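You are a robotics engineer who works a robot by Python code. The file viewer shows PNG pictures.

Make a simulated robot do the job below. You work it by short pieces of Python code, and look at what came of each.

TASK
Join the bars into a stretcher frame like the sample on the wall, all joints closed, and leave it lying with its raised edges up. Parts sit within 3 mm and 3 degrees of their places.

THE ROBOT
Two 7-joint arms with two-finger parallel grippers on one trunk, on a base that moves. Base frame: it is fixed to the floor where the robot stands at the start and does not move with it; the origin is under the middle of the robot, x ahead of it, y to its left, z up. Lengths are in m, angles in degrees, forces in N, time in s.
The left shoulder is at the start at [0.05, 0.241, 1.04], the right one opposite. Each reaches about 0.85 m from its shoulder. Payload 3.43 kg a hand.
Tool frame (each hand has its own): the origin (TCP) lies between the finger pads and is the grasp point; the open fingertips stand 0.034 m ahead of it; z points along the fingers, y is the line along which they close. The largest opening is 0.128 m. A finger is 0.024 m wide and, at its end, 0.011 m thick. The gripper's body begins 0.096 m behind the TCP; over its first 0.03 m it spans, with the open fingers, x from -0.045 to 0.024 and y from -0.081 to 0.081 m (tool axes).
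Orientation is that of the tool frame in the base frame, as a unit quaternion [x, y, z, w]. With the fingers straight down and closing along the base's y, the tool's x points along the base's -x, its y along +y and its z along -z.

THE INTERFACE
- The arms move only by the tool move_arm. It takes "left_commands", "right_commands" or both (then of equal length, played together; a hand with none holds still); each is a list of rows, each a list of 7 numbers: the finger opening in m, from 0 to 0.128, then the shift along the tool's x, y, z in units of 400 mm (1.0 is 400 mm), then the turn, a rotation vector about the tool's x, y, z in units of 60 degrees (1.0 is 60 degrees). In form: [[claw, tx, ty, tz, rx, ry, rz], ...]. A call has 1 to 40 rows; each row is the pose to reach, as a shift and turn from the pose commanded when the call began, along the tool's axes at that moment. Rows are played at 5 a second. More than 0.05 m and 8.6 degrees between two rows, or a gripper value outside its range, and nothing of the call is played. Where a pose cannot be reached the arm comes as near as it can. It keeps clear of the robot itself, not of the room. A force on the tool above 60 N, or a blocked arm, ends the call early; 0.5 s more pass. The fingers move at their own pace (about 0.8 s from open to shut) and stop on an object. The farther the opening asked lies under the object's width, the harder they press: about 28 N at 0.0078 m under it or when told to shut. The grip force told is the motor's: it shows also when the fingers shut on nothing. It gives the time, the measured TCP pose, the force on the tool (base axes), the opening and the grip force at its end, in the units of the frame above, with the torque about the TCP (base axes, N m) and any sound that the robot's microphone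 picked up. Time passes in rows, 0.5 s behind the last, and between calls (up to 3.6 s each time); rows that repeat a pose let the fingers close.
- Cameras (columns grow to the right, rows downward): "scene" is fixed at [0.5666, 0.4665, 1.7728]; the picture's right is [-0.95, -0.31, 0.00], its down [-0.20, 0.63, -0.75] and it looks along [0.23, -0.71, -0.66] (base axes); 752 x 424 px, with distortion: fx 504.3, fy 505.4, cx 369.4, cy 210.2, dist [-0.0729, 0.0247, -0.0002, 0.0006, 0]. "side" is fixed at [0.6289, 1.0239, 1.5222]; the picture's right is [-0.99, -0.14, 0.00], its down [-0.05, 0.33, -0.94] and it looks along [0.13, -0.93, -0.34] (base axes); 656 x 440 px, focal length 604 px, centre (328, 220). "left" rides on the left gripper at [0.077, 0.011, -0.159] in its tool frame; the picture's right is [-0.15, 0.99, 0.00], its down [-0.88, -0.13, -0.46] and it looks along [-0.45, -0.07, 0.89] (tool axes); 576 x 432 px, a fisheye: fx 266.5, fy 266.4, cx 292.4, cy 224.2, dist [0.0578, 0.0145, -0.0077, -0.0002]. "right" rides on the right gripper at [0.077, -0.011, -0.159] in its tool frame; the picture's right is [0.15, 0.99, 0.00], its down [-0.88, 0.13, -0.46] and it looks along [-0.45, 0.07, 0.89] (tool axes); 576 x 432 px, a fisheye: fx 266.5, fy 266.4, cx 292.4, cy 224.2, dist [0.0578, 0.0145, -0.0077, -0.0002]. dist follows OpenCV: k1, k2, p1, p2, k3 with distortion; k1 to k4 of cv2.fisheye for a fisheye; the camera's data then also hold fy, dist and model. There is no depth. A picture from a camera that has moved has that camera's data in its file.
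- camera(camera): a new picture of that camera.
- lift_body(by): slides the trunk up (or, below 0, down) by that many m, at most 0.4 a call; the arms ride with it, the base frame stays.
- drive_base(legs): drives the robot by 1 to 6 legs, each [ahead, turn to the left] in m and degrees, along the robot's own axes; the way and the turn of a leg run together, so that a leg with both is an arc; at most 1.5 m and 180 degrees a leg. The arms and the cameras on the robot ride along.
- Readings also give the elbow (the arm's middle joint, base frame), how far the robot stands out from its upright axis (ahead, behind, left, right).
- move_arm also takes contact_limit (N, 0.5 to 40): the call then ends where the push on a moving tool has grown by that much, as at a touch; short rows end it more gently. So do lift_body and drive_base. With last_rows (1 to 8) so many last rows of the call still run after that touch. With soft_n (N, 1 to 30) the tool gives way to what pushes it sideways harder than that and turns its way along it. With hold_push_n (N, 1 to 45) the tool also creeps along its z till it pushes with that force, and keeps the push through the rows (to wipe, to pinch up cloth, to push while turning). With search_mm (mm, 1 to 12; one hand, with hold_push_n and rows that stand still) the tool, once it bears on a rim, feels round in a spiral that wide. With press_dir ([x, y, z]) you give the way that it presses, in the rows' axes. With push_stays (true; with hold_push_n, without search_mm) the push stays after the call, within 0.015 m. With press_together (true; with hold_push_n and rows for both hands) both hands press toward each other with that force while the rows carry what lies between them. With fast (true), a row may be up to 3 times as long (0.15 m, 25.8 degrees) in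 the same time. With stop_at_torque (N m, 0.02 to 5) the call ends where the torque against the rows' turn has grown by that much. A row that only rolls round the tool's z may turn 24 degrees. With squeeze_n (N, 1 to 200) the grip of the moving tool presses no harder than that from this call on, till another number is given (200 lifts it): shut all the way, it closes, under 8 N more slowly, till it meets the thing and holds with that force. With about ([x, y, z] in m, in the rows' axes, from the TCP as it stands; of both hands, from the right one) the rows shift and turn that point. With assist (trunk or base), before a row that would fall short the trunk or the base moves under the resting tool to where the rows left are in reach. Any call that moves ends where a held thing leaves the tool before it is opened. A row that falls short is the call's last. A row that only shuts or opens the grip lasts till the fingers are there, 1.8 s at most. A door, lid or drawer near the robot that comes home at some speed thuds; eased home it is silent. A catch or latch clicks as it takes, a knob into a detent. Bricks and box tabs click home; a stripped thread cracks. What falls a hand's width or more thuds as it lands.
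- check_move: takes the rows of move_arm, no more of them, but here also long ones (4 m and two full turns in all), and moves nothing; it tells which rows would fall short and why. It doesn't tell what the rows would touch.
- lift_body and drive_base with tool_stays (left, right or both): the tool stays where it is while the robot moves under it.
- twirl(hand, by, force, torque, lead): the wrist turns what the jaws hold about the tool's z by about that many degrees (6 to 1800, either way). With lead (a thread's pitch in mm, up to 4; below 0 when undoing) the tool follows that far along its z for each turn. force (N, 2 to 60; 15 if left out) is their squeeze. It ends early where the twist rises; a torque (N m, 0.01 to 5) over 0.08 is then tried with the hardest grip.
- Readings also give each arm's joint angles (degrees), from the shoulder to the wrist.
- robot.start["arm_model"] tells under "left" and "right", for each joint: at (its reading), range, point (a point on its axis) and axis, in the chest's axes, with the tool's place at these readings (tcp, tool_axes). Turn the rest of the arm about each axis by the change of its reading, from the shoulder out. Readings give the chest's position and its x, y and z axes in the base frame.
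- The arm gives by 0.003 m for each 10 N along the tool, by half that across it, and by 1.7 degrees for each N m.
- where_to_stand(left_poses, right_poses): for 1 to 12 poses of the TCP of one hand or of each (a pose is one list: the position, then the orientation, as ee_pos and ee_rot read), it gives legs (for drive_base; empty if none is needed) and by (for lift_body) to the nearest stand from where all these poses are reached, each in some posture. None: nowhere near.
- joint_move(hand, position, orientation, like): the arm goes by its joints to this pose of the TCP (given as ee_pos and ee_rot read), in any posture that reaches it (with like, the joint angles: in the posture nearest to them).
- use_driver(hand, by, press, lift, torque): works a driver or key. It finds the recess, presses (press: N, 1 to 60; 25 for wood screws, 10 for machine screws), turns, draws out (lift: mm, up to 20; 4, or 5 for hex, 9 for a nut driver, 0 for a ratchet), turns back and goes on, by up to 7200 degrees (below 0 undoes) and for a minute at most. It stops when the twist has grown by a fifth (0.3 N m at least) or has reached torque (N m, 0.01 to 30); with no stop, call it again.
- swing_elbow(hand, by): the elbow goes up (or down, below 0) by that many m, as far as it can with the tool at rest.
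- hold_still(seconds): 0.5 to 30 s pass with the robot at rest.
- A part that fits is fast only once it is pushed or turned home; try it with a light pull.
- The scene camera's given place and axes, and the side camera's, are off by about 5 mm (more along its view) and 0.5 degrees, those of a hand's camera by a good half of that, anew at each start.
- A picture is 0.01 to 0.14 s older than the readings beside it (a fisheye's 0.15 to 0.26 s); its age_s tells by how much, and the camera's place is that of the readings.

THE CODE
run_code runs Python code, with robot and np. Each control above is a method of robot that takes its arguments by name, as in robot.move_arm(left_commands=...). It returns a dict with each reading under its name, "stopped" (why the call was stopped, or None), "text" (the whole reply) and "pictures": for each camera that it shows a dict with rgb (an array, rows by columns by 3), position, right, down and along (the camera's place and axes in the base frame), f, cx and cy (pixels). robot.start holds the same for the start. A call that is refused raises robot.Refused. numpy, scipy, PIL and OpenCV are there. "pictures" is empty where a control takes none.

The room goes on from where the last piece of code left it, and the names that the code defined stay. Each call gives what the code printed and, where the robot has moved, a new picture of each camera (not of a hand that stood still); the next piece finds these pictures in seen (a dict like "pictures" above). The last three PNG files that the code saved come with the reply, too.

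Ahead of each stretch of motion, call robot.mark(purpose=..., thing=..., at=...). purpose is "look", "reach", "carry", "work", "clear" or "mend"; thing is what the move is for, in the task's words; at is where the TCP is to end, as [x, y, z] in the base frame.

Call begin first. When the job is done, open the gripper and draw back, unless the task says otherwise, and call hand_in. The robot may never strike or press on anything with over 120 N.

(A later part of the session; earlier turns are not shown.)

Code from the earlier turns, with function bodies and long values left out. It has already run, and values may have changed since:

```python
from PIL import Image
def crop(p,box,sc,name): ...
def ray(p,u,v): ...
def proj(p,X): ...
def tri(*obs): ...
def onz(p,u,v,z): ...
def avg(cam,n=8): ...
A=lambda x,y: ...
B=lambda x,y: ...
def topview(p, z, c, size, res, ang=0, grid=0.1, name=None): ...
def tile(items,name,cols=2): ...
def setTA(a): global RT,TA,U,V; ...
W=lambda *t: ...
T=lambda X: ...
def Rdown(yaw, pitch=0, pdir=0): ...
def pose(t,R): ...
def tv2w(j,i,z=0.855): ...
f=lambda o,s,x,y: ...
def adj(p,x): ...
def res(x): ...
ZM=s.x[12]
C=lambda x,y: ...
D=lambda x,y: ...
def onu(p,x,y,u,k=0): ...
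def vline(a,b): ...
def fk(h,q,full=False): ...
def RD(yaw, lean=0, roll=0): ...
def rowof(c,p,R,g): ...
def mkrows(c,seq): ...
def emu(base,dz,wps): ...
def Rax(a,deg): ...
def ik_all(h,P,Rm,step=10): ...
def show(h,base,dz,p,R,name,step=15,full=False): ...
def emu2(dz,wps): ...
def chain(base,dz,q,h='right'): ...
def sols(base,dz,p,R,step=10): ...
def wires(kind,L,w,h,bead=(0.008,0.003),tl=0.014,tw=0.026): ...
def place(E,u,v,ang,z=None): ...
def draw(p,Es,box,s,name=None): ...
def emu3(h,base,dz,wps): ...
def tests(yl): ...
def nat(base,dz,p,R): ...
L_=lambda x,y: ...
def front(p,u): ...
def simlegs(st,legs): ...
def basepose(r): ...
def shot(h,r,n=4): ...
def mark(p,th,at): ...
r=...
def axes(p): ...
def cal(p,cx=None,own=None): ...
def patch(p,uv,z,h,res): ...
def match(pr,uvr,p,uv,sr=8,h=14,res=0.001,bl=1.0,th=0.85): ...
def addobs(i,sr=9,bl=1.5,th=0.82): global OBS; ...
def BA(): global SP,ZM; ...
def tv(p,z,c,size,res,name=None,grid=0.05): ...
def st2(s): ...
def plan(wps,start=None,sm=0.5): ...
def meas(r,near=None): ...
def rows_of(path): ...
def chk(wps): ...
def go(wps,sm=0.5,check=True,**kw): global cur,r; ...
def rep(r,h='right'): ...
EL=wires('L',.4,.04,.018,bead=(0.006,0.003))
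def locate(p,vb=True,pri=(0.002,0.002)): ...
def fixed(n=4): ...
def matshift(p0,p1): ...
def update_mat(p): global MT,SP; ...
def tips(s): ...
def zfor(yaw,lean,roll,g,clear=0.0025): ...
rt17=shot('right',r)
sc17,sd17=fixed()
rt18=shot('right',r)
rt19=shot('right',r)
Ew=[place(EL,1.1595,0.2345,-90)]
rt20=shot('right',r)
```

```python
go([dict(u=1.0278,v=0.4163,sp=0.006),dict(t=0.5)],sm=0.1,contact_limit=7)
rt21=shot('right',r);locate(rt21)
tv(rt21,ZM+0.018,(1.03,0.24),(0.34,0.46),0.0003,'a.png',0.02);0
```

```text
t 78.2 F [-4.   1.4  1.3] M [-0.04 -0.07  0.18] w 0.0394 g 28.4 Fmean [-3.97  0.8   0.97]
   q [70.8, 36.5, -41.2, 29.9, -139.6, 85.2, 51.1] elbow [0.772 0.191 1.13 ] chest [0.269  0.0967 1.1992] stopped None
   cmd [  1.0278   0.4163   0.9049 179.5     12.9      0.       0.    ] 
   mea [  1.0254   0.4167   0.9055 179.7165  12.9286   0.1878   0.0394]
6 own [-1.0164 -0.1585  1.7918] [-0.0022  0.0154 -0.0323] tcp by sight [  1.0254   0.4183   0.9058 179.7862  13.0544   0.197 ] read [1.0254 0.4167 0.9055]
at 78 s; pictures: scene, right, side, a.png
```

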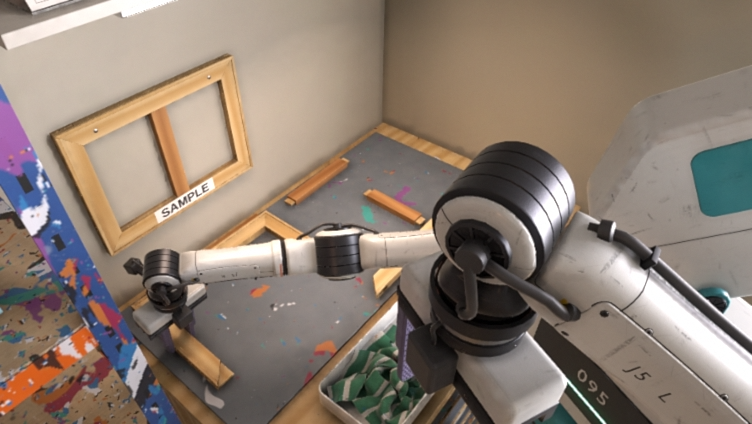

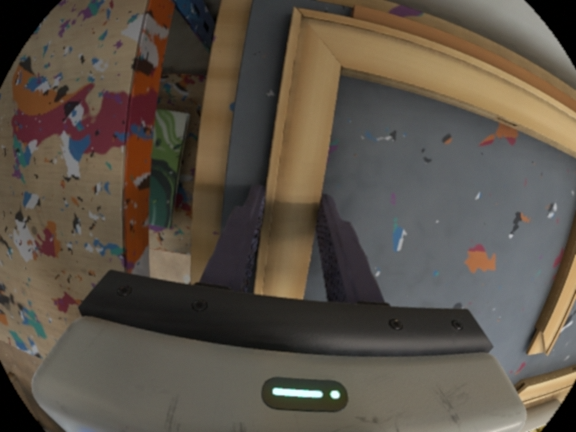

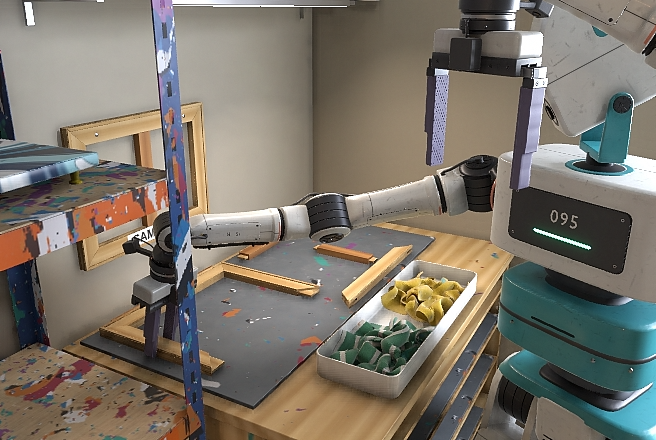

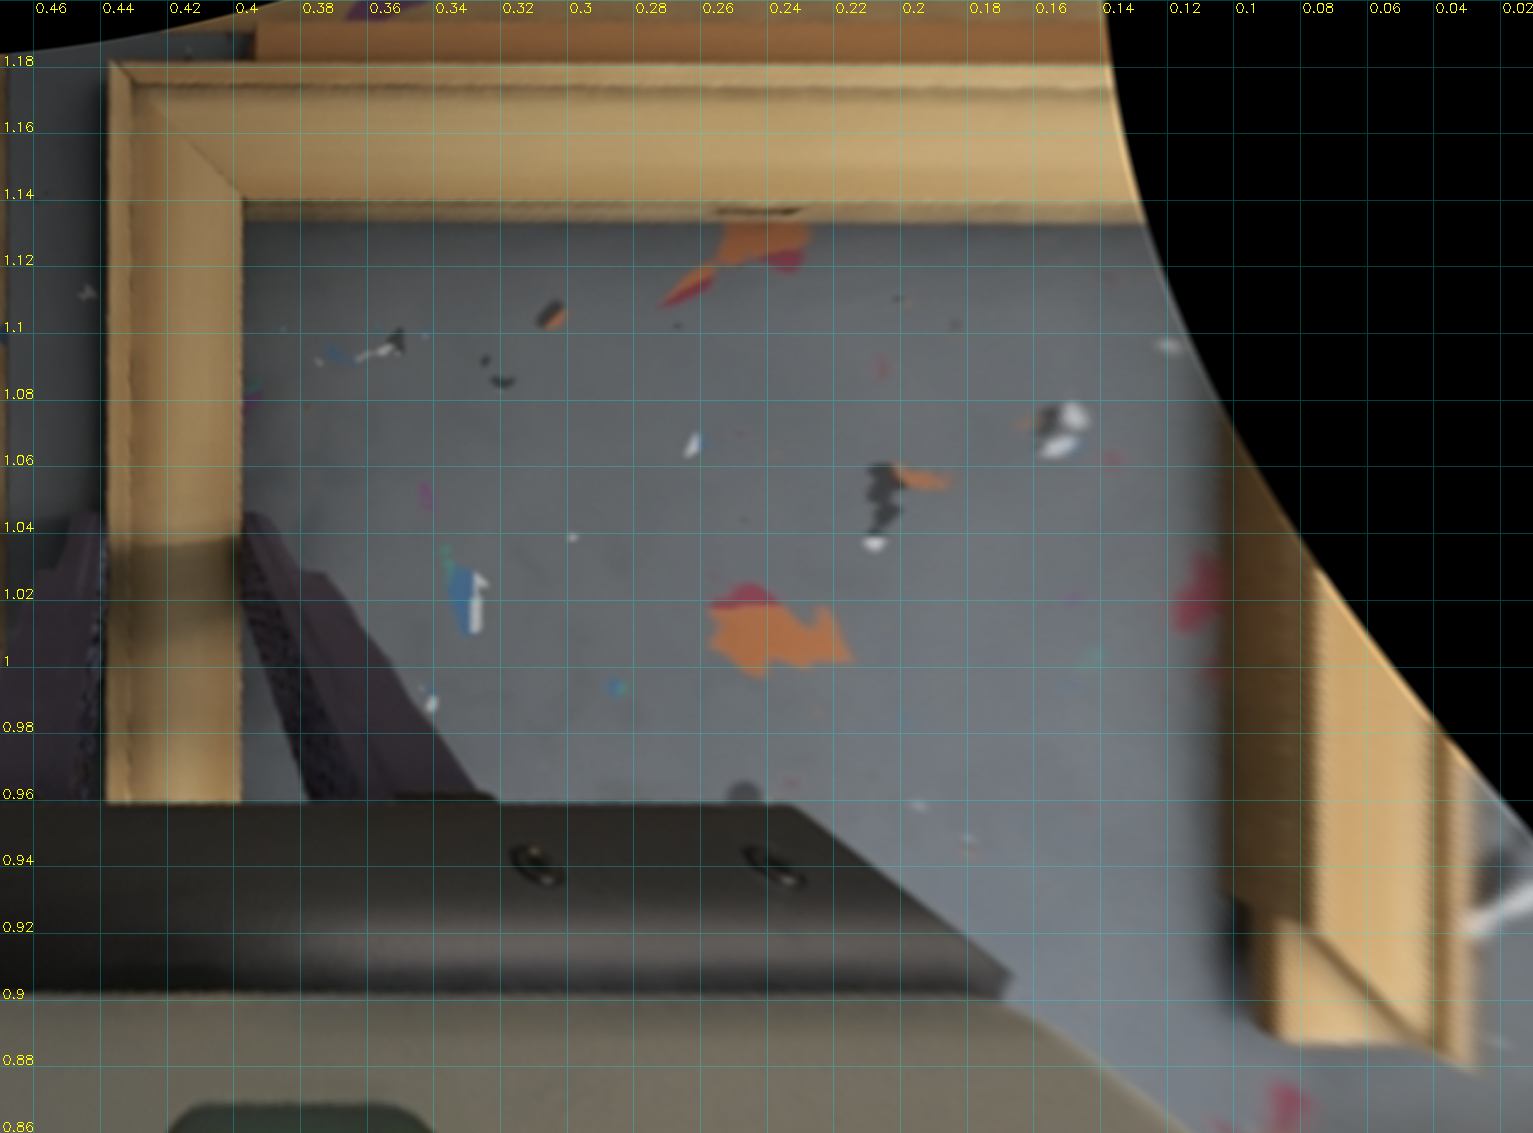

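```python
mark('clear','left short bar',(1.015,0.413,0.955))
go([dict(u=1.0262,v=0.4166,g=0.06,t=0.2)],sm=0)
mark('reach','cross brace',(1.188,-0.155,0.907))
go([dict(u=1.02,z=0.955,sp=0.1),dict(u=1.06,v=0.1,z=0.96,yaw=230,lean=6,roll=-10,g=0.03,sp=0.2),dict(u=1.16,v=-0.155,z=0.955,yaw=271,lean=0,roll=-28,g=0.0,sp=0.2),dict(u=1.186,z=0.94,sp=0.08)])
rt22=shot('right',r);locate(rt22);sc22,sd22=fixed()
tv(rt22,ZM+0.018,(1.1,-0.12),(0.26,0.36),0.0003,'a.png',0.02)
print(tips(np.array([1.188,-0.155,0.9072,271,0,-28,0])))
print(chk([dict(u=1.188,z=0.9072),dict(u=1.08,roll=-5,z=0.9065)]))
```

```text
t 79.2 F [0.6 0.4 0.2] M [ 0.02  0.02 -0.02] w 0.0598 g 0.0 Fmean None
   q [70.4, 36.9, -41.1, 30.9, -139.6, 85.6, 51.9] elbow [0.771 0.193 1.125] chest [0.2694 0.0967 1.1992] stopped None
   cmd [  1.0262   0.4166   0.9049 179.5     12.9      0.       0.06  ] 
   mea [  1.0255   0.4157   0.9041 179.2353  12.9521   0.129    0.0598]
t 83.8 F [0.8 0.8 0. ] M [ 0.02  0.02 -0.02] w 0.0 g 22.1 Fmean None
   q [53.2, 96.7, -92.5, 28.1, -47.4, 49.1, -101.5] elbow [ 0.784 -0.101  1.207] chest [0.2692 0.0967 1.1994] stopped None
   cmd [  1.186  -0.155   0.94  271.      0.    -28.      0.   ] 
   mea [  1.1852  -0.1545   0.942  271.0082  -0.0459 -27.8401   0.    ]
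few 1
[[ 1.1945 -0.1669  0.872 ]
 [ 1.194  -0.1429  0.872 ]
 [ 1.2042 -0.1667  0.8772]
 [ 1.2038 -0.1427  0.8772]
 [ 1.2042 -0.1667  0.8772]
 [ 1.2038 -0.1427  0.8772]
 [ 1.2139 -0.1666  0.8823]
 [ 1.2135 -0.1426  0.8823]]
every row is in reach
at 84 s; pictures: scene, right, side, a.png
```

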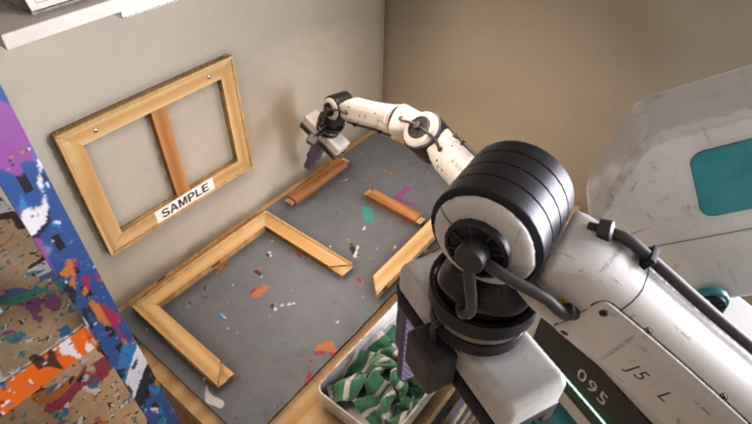

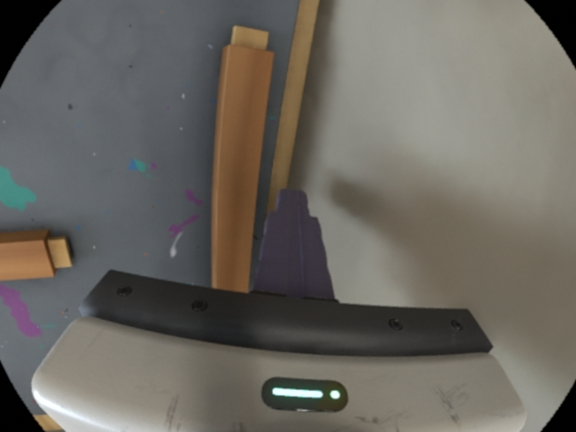

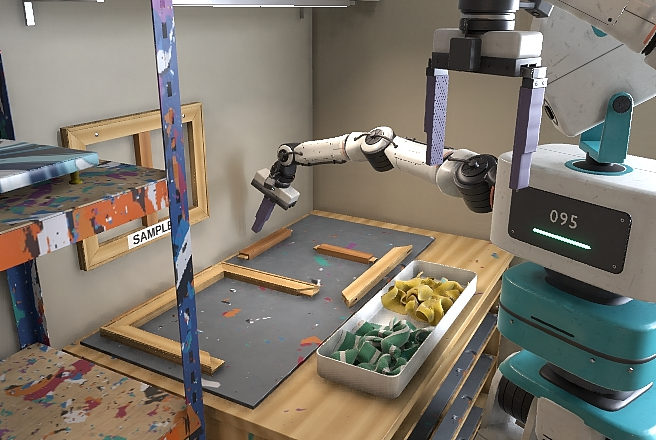

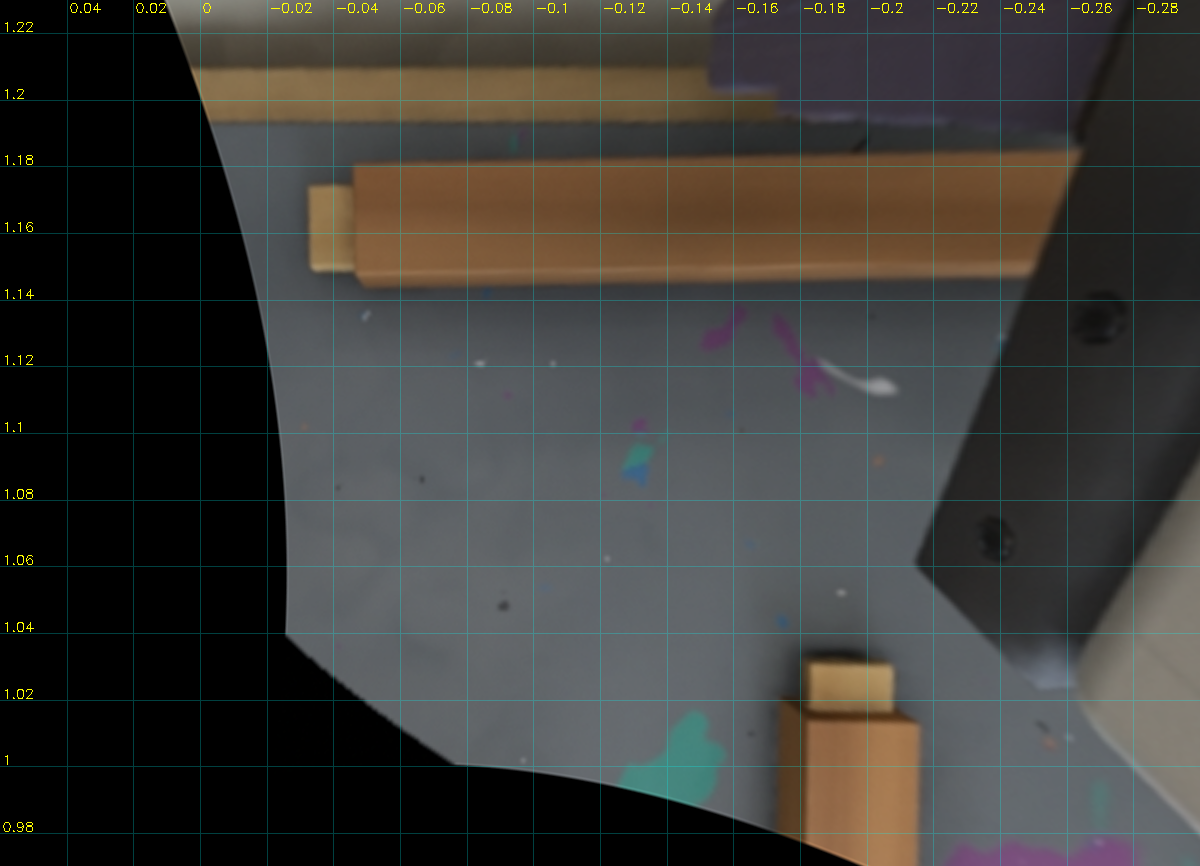

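```python
mark('work','cross brace',(1.085,-0.156,0.905))
go([dict(u=1.189,v=-0.156,z=0.9072,sp=0.05),dict(t=0.15),dict(u=1.085,roll=-5,z=0.9058,sp=0.06)],sm=0.3)
mark('reach','cross brace',(1.059,-0.16,0.905))
go([dict(u=1.09,z=0.935,sp=0.08),dict(u=1.059,v=-0.16,z=0.942,lean=9,roll=0,g=0.056,t=0.7)],sm=0.3)
rt23=shot('right',r);locate(rt23);sc23,sd23=fixed()
tv(rt23,ZM+0.018,(1.03,-0.12),(0.3,0.36),0.0003,'a.png',0.02);0
```

```text
t 87.1 F [0.7 0.1 0.8] M [-0.    0.01  0.01] w 0.0 g 22.0 Fmean None
   q [54.1, 101.0, -95.4, 37.5, -51.4, 67.1, -96.0] elbow [ 0.775 -0.115  1.223] chest [0.2695 0.0968 1.1989] stopped None
   cmd [  1.085   -0.156    0.9058 271.       0.      -5.       0.    ] 
   mea [  1.0835  -0.1551   0.9057 270.9082   0.1635  -5.1542   0.    ]
t 88.9 F [-0.7  0.6 -0.4] M [-0.04 -0.05  0.02] w 0.0557 g 0.1 Fmean None
   q [57.7, 102.3, -95.0, 29.8, -45.4, 80.7, -103.7] elbow [ 0.77  -0.124  1.225] chest [0.2696 0.0967 1.1989] stopped None
   cmd [  1.059  -0.16    0.942 271.      9.      0.      0.056] 
   mea [  1.0584  -0.159    0.9405 270.9539   8.9731   0.0055   0.0557]
6 own [ 0.3393 -0.1142 -0.7109] [-0.044  -0.0107 -0.1016] tcp by sight [  1.0596  -0.1596   0.9413 270.8819   8.9491   0.0681] read [ 1.0584 -0.159   0.9405]
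at 89 s; pictures: scene, right, side, a.png
```

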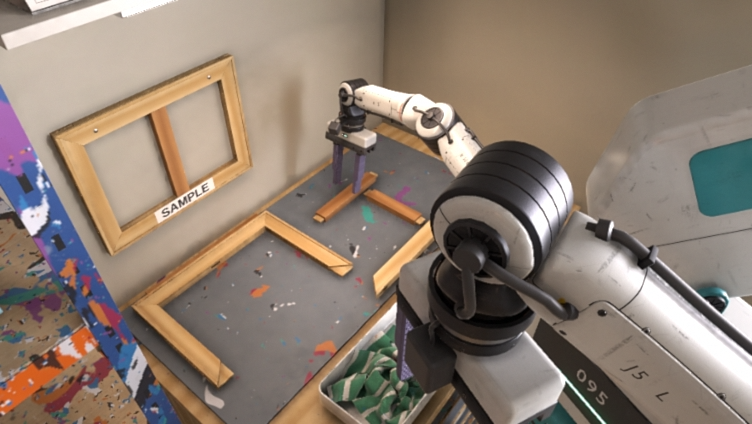

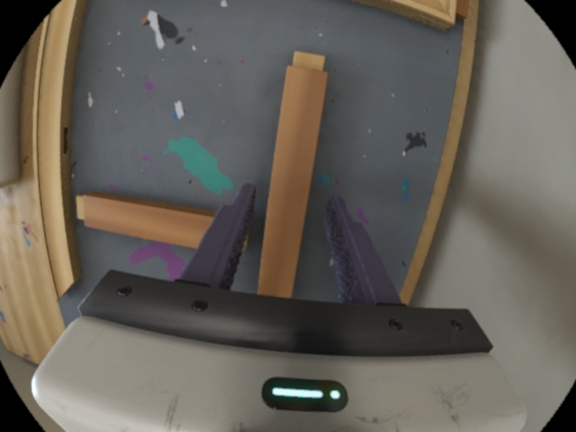

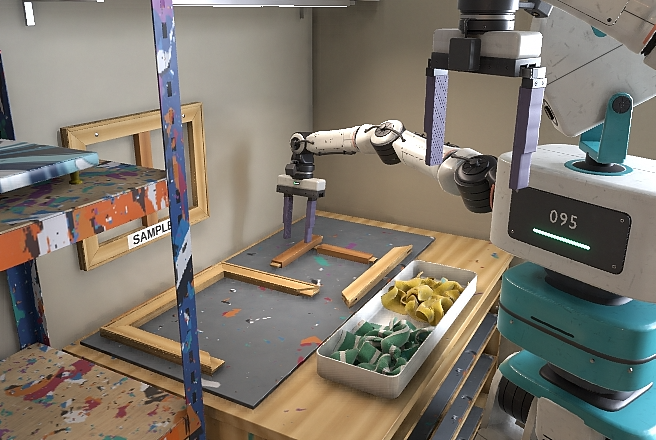

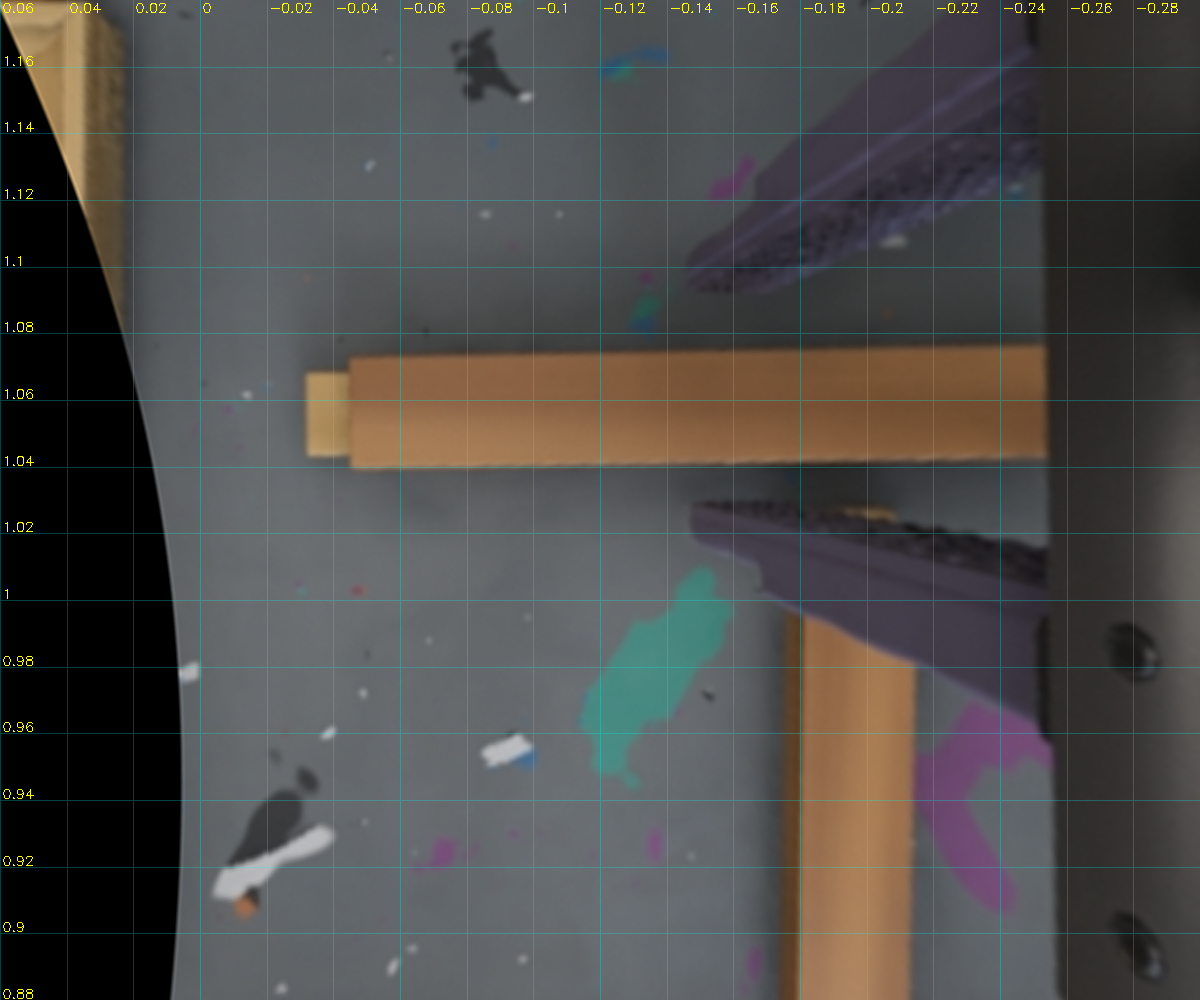

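```python
go([dict(u=1.058,v=-0.159,z=0.9052,yaw=270.9,g=0.048,sp=0.06)],sm=0.4)
go([dict(g=0.0,t=0.2)],sm=0)
rt24=shot('right',r);locate(rt24)
assert 0.03<r['right_width']<0.036
mark('carry','cross brace',(1.003,0.235,0.905))
go([dict(z=0.947,sp=0.1),dict(u=1.0,v=0.2345,yaw=180,sp=0.19),dict(u=1.003,z=0.92,sp=0.07),dict(z=0.9049,sp=0.035),dict(t=0.3)])
rt25=shot('right',r,6);locate(rt25);sc25,sd25=fixed()
tv(rt25,ZM+0.011,(1.125,0.235),(0.06,0.1),0.0001,'a.png',0.01)
tv(rt25,ZM+0.018,(1.03,0.235),(0.32,0.46),0.0003,'b.png',0.02);0
```

```text
t 90.4 F [ 0.5 -0.2 -0.4] M [-0.06  0.02 -0.02] w 0.0494 g 0.0 Fmean None
   q [62.1, 99.3, -109.2, 28.4, -36.3, 76.3, -106.5] elbow [ 0.776 -0.114  1.207] chest [0.2693 0.0967 1.1989] stopped None
   cmd [  1.058   -0.159    0.9052 270.9      9.       0.       0.048 ] 
   mea [  1.0574  -0.1602   0.905  270.9664   8.9453   0.1646   0.0494]
t 91.6 F [0.6 0.1 1.1] M [-0.02  0.02 -0.01] w 0.033 g 28.2 Fmean [ 0.41  0.11 -0.08]
   q [62.1, 99.4, -109.2, 28.4, -36.3, 76.3, -106.5] elbow [ 0.776 -0.114  1.207] chest [0.2694 0.0968 1.1989] stopped None
   cmd [  1.058   -0.159    0.9052 270.9      9.       0.       0.    ] 
   mea [  1.0574  -0.1604   0.905  270.9664   8.9453   0.1646   0.033 ]
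5 own [-0.3173 -0.5762 -0.8281] [-0.0613 -0.0101 -0.0902] tcp by sight [  1.0575  -0.1587   0.9045 270.9552   9.0137   0.1968] read [ 1.0574 -0.1604  0.905 ]
t 96.6 F [ 0.4 -0.2  0. ] M [-0.03 -0.06 -0.01] w 0.033 g 28.2 Fmean None
   q [36.4, 75.4, -33.9, 78.3, -110.1, 86.4, 61.9] elbow [ 0.806 -0.021  1.138] chest [0.2704 0.0963 1.2001] stopped None
   cmd [  1.003    0.2345   0.9049 180.       9.       0.       0.    ] 
   mea [  1.0027   0.2328   0.9061 180.2506   9.0483   0.242    0.033 ]
9 own [-1.5041  0.5952 -0.5323] [-0.0329 -0.0654  0.0374] tcp by sight [  1.0023   0.2356   0.9056 180.2243   9.0362   0.2036] read [1.0027 0.2328 0.9061]
at 97 s; pictures: scene, right, side, a.png, b.png
```

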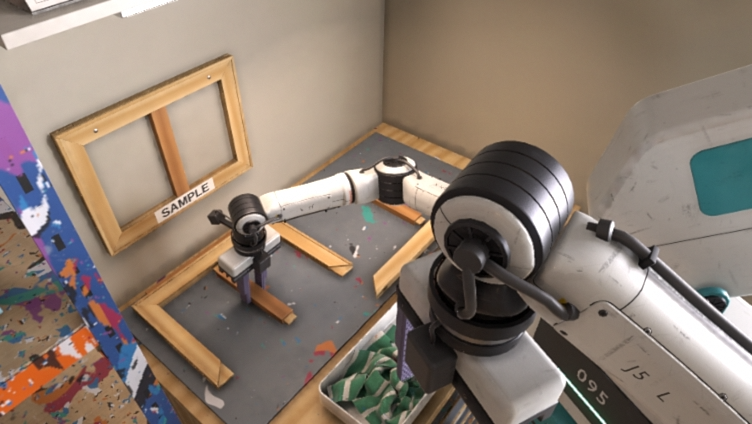

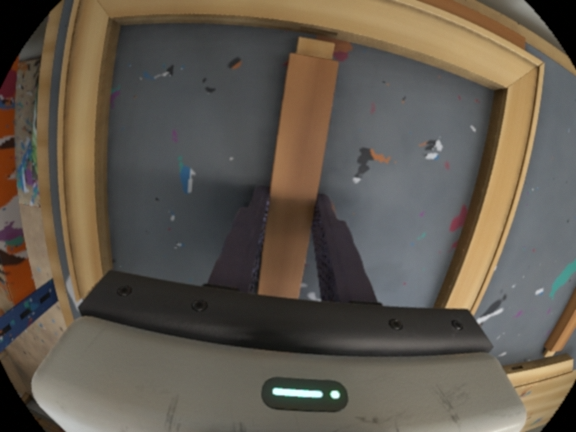

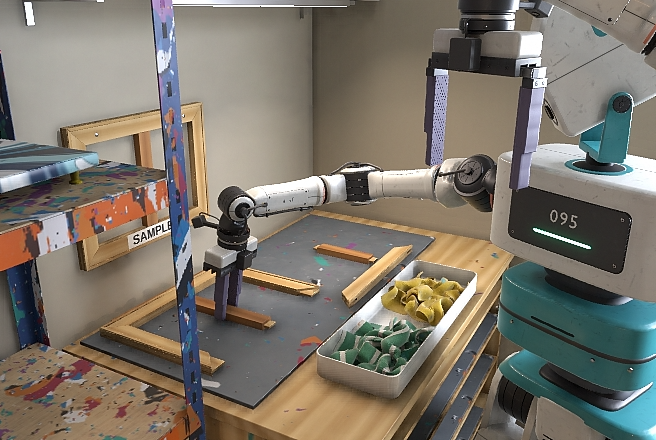

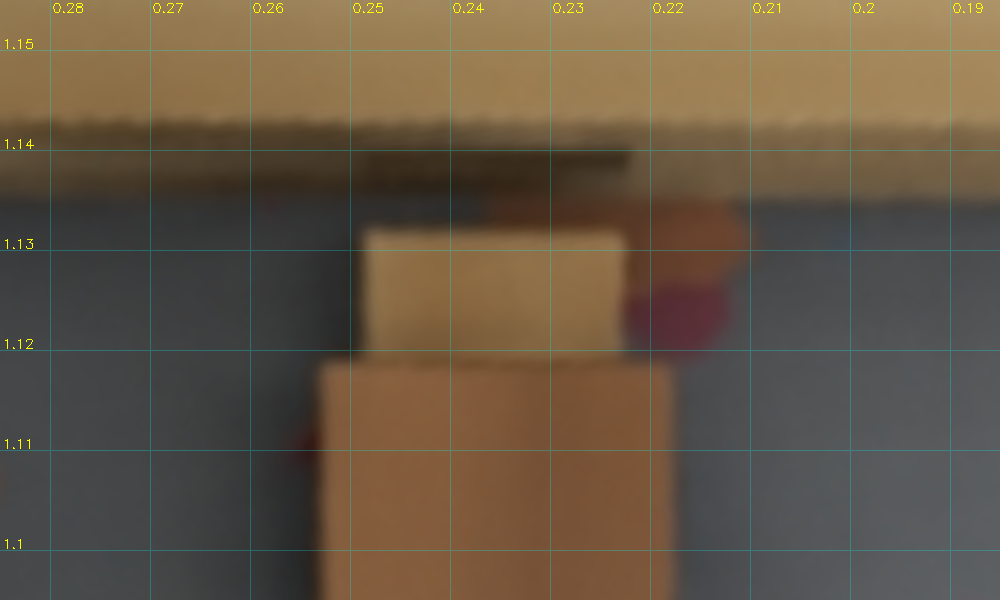

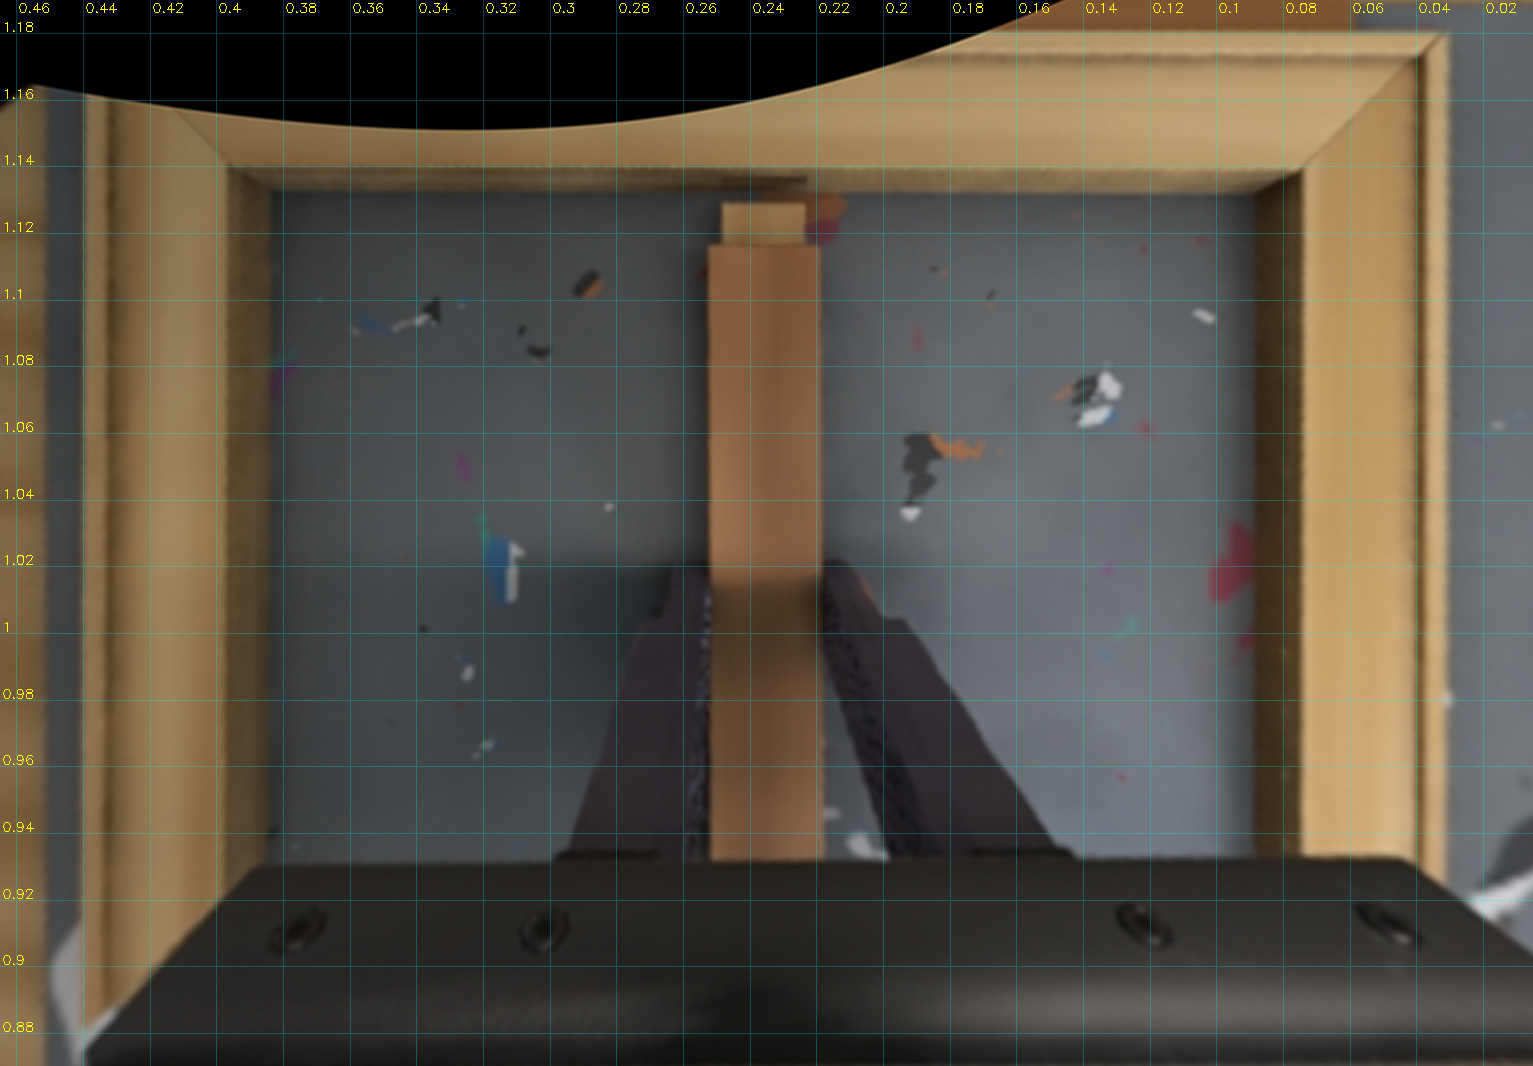

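```python
mark('work','cross brace',(1.026,0.235,0.905))
go([dict(u=1.016,z=0.9047,sp=0.012),dict(u=1.0283,v=0.2351,yaw=179.68,sp=0.012),dict(t=0.4)],sm=0.2,contact_limit=6)
rt26=shot('right',r,6);locate(rt26);sc26,sd26=fixed()
tv(rt26,ZM+0.018,(1.03,0.235),(0.32,0.46),0.0003,'b.png',0.02);0
```

```text
t 99.7 F [-0.8  0.3  0.2] M [ 0.02 -0.02  0.02] w 0.033 g 28.1 Fmean None
   q [40.4, 72.1, -34.3, 71.0, -112.8, 87.6, 57.1] elbow [ 0.809 -0.003  1.129] chest [0.2703 0.0963 1.2   ] stopped stopped in row 13 (right hand): the force on the tool changed by as much as was asked; the commanded pose now lies on the row's line, as far along as the tool got
   cmd [  1.0263   0.235    0.9047 179.7325   9.       0.       0.    ] 
   mea [  1.0263   0.2348   0.906  179.7699   8.9581   0.146    0.033 ]
8 own [-0.1164  0.2926 -0.9044] [-0.0807 -0.044  -0.0385] tcp by sight [  1.0255   0.236    0.9052 179.7851   8.9907   0.0743] read [1.0263 0.2348 0.906 ]
at 100 s; pictures: scene, right, side, b.png
```

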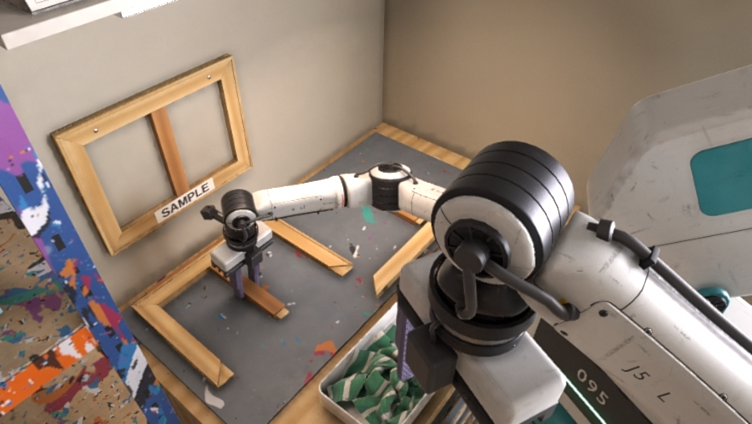

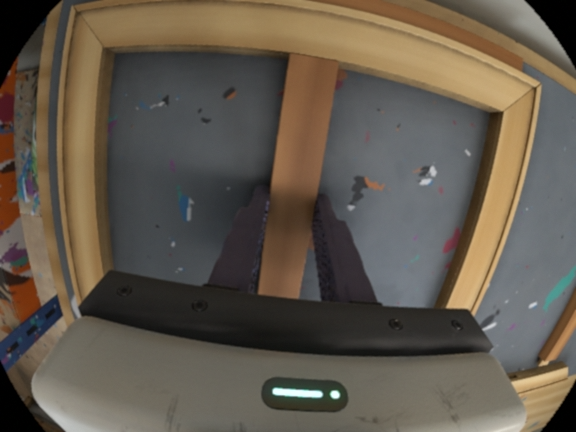

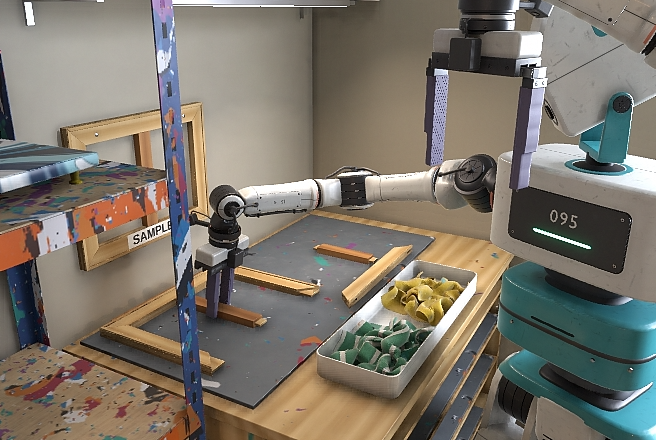

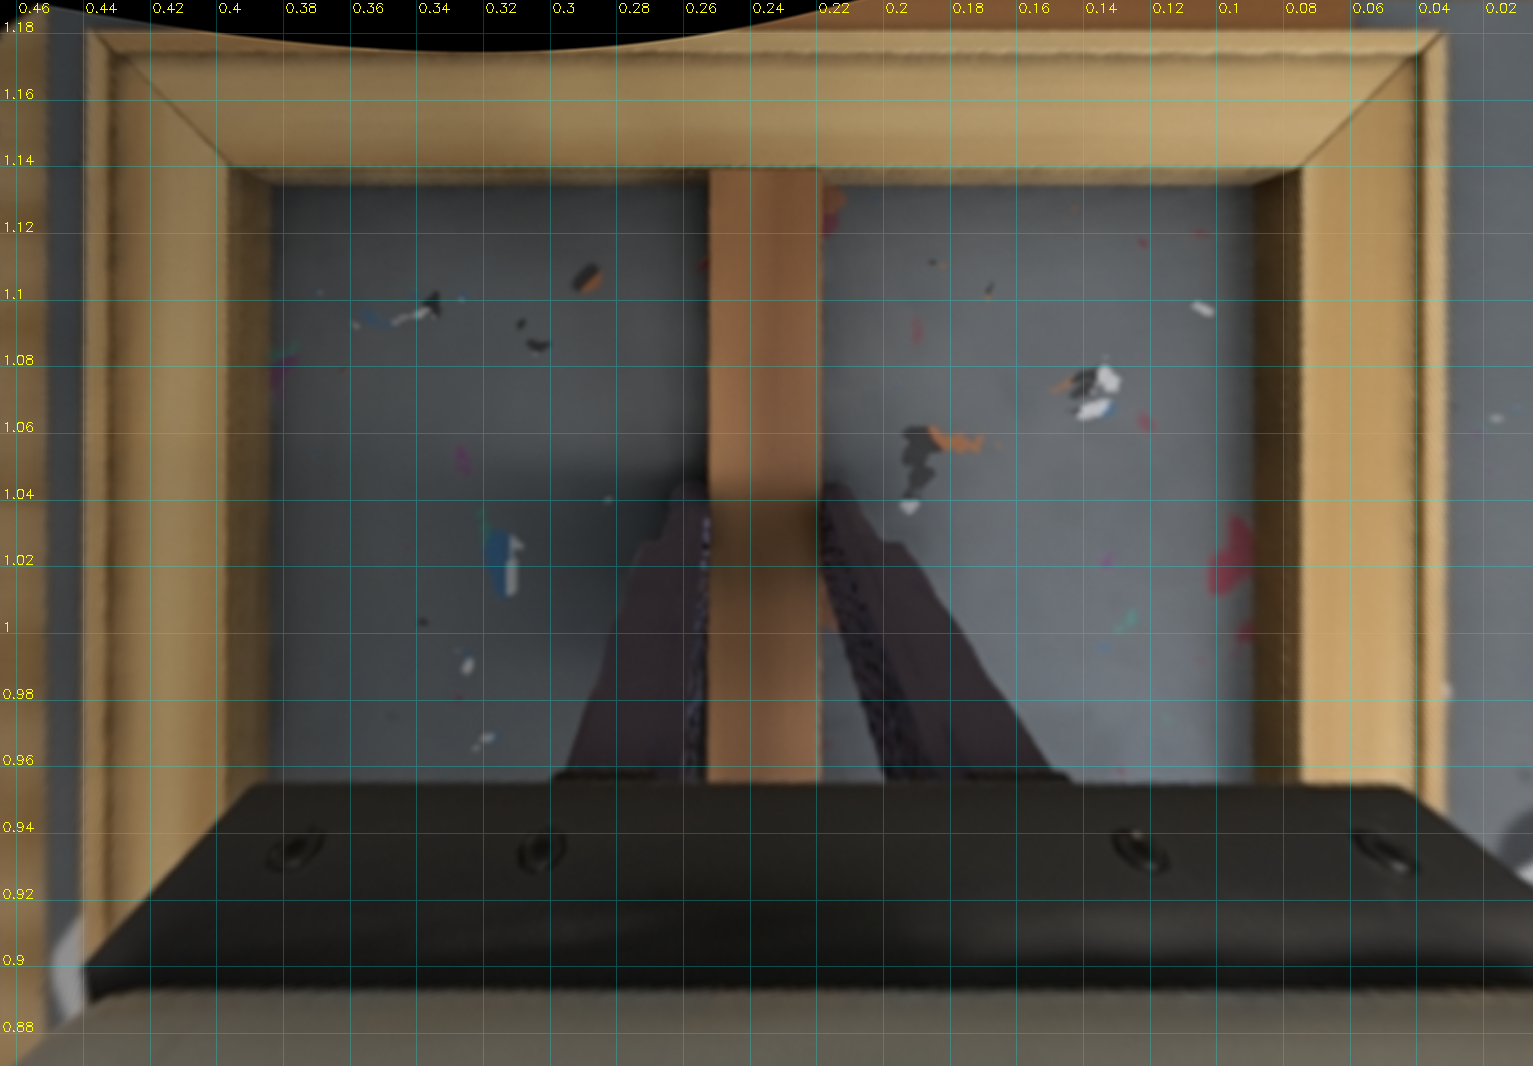

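```python
a=tv(rt23,ZM+0.009,(0.81,-0.13),(0.1,0.46),0.0003,None,0.02);b=tv(rt23,ZM+0.018,(0.81,-0.13),(0.1,0.46),0.0003,None,0.02)
c_=tv(rt17,ZM+0.018,(0.81,-0.13),(0.1,0.46),0.0003,None,0.02);d=tv(sc26,ZM+0.018,(0.81,-0.13),(0.1,0.46),0.0003,None,0.02)
Image.fromarray(np.vstack([a,b,c_,d])).save('a.png')
for ln in (0,12,18,22):
    z=zfor(270,ln,0,0.04);o=0.027*np.sin(np.radians(ln))
    print(ln,z,chk([dict(z=0.955),dict(u=0.8,v=-0.166-o,yaw=270,lean=ln),dict(z=z),dict(z=z+0.015),dict(u=0.83,v=0.199-o),dict(z=z,u=0.85),dict(u=0.905)]))
```

```text
0 0.9034311132991727 every row is in reach
12 0.9051830720139352 every row is in reach
18 0.9054752387857072 every row is in reach
22 0.9054506434754344 every row is in reach
at 100 s; pictures: scene, side, a.png
```

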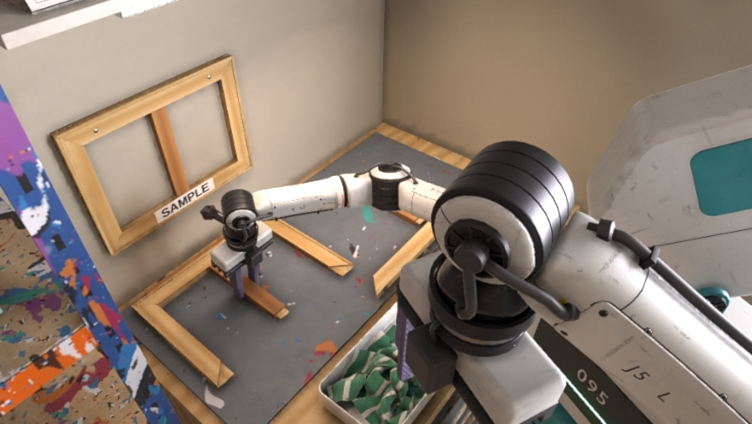

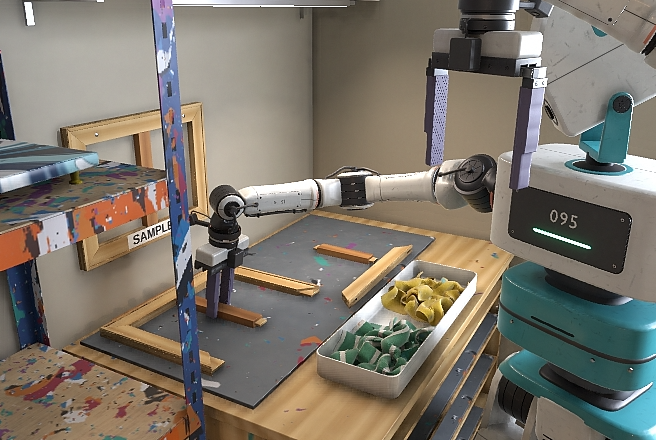

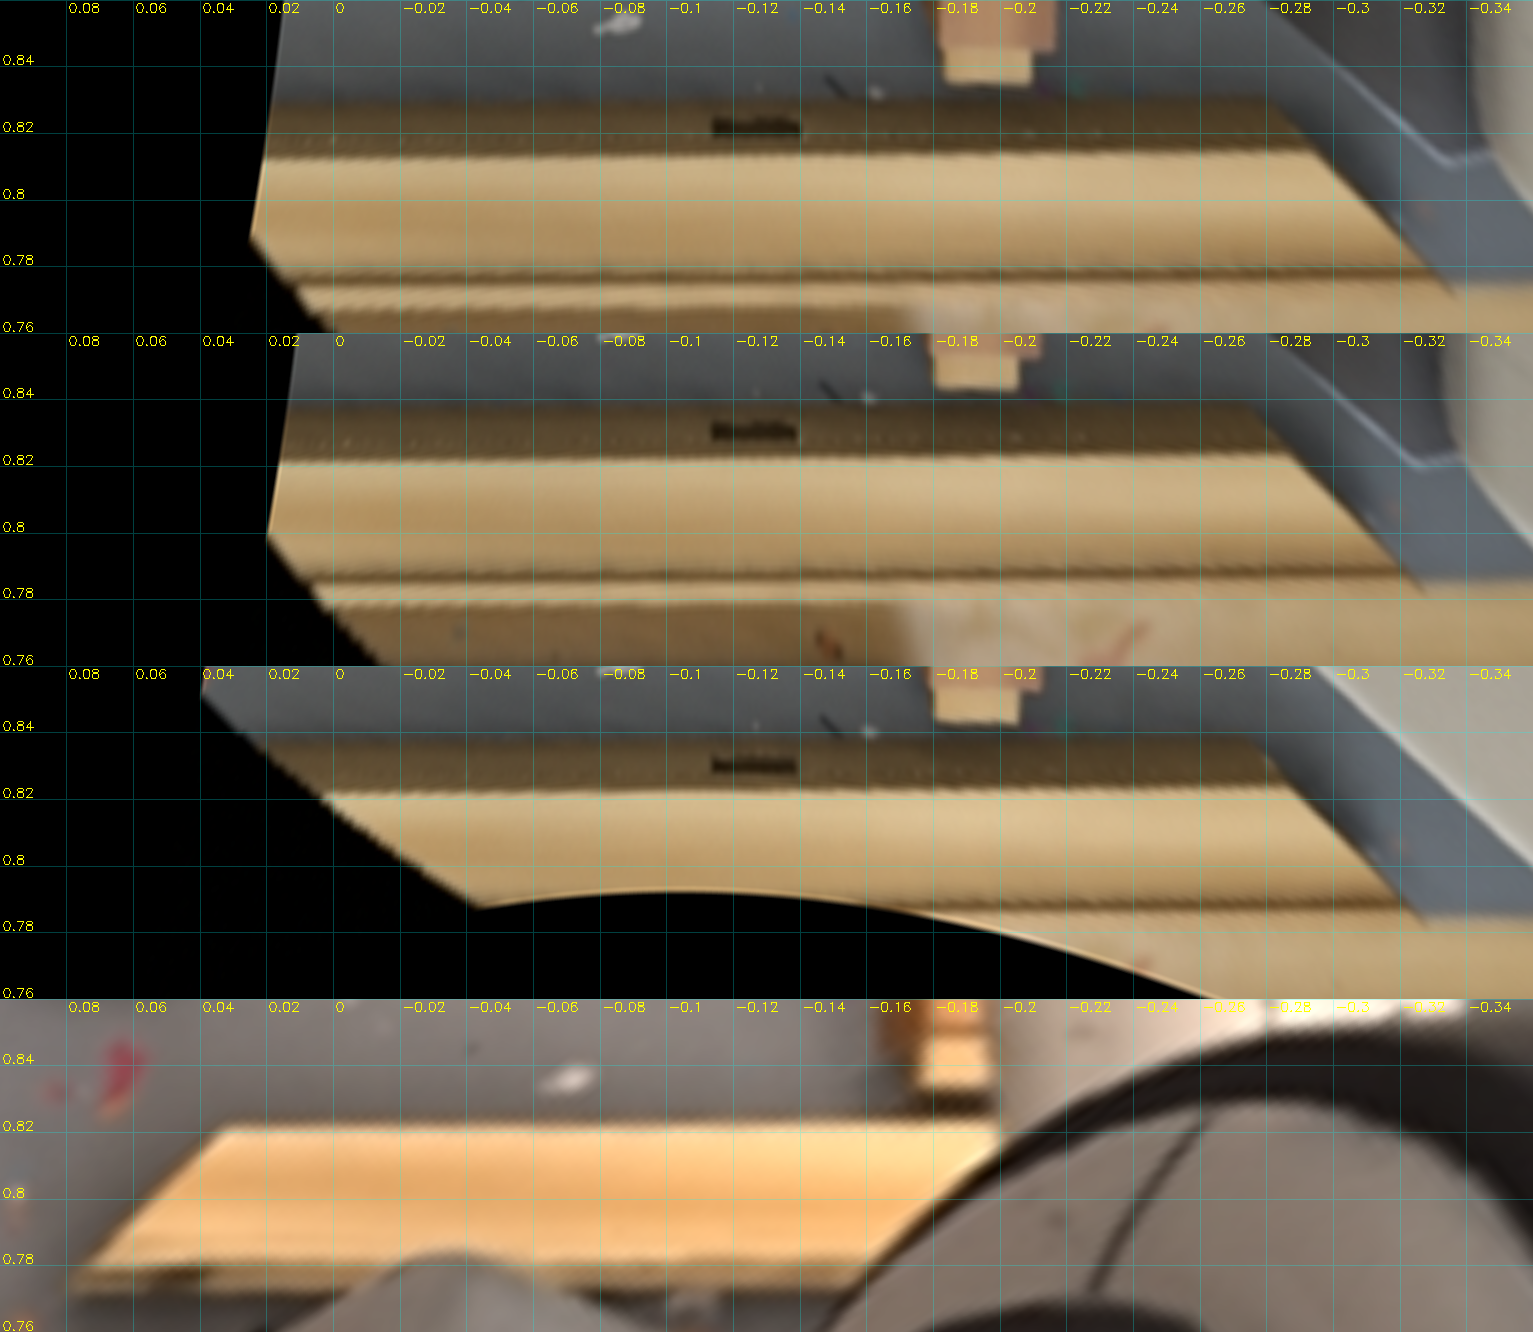

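```python
mark('clear','cross brace',(1.02,0.235,0.955))
go([dict(g=0.054,t=0.2)],sm=0)
mark('reach','second long bar',(0.8027,-0.163,0.904))
go([dict(u=1.022,z=0.955,sp=0.1),dict(u=0.8027,v=-0.163,z=0.95,yaw=270.5,lean=0,g=0.054,sp=0.19)])
rt27=shot('right',r,6);locate(rt27);sc27,sd27=fixed(8)
tv(rt27,ZM+0.018,(0.85,-0.1),(0.22,0.36),0.0003,'a.png',0.02)
tv(sc27,ZM+0.012,(1.02,0.235),(0.36,0.48),0.00035,'b.png',0.02);0
```

```text
t 100.5 F [ 0.  -0.1 -0.6] M [ 0.02 -0.    0.  ] w 0.0543 g 0.0 Fmean [-0.15 -0.28  0.74]
   q [40.4, 72.0, -34.3, 71.0, -112.8, 87.6, 57.1] elbow [ 0.809 -0.003  1.129] chest [0.2704 0.0963 1.2   ] stopped None
   cmd [  1.0263   0.235    0.9047 179.7325   9.       0.       0.054 ] 
   mea [  1.0257   0.2353   0.9042 179.7699   8.9581   0.146    0.0543]
t 105.0 F [-0.7  0.4  0.5] M [0.01 0.01 0.03] w 0.0543 g 0.1 Fmean None
   q [16.9, 146.8, -102.8, 115.7, -18.9, 29.9, -109.4] elbow [ 0.646 -0.106  1.437] chest [0.2705 0.0963 1.1998] stopped None
   cmd [  0.8027  -0.163    0.95   270.5      0.       0.       0.054 ] 
   mea [  0.8036  -0.1625   0.9505 270.5957   0.1509  -0.3847   0.0543]
7 own [ 1.5375  0.5452 -1.0768] [ 0.0347 -0.0279 -0.0184] tcp by sight [  0.8046  -0.1626   0.9507 270.4495   0.2219  -0.1666] read [ 0.8036 -0.1625  0.9505]
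at 105 s; pictures: scene, right, side, a.png, b.png
```

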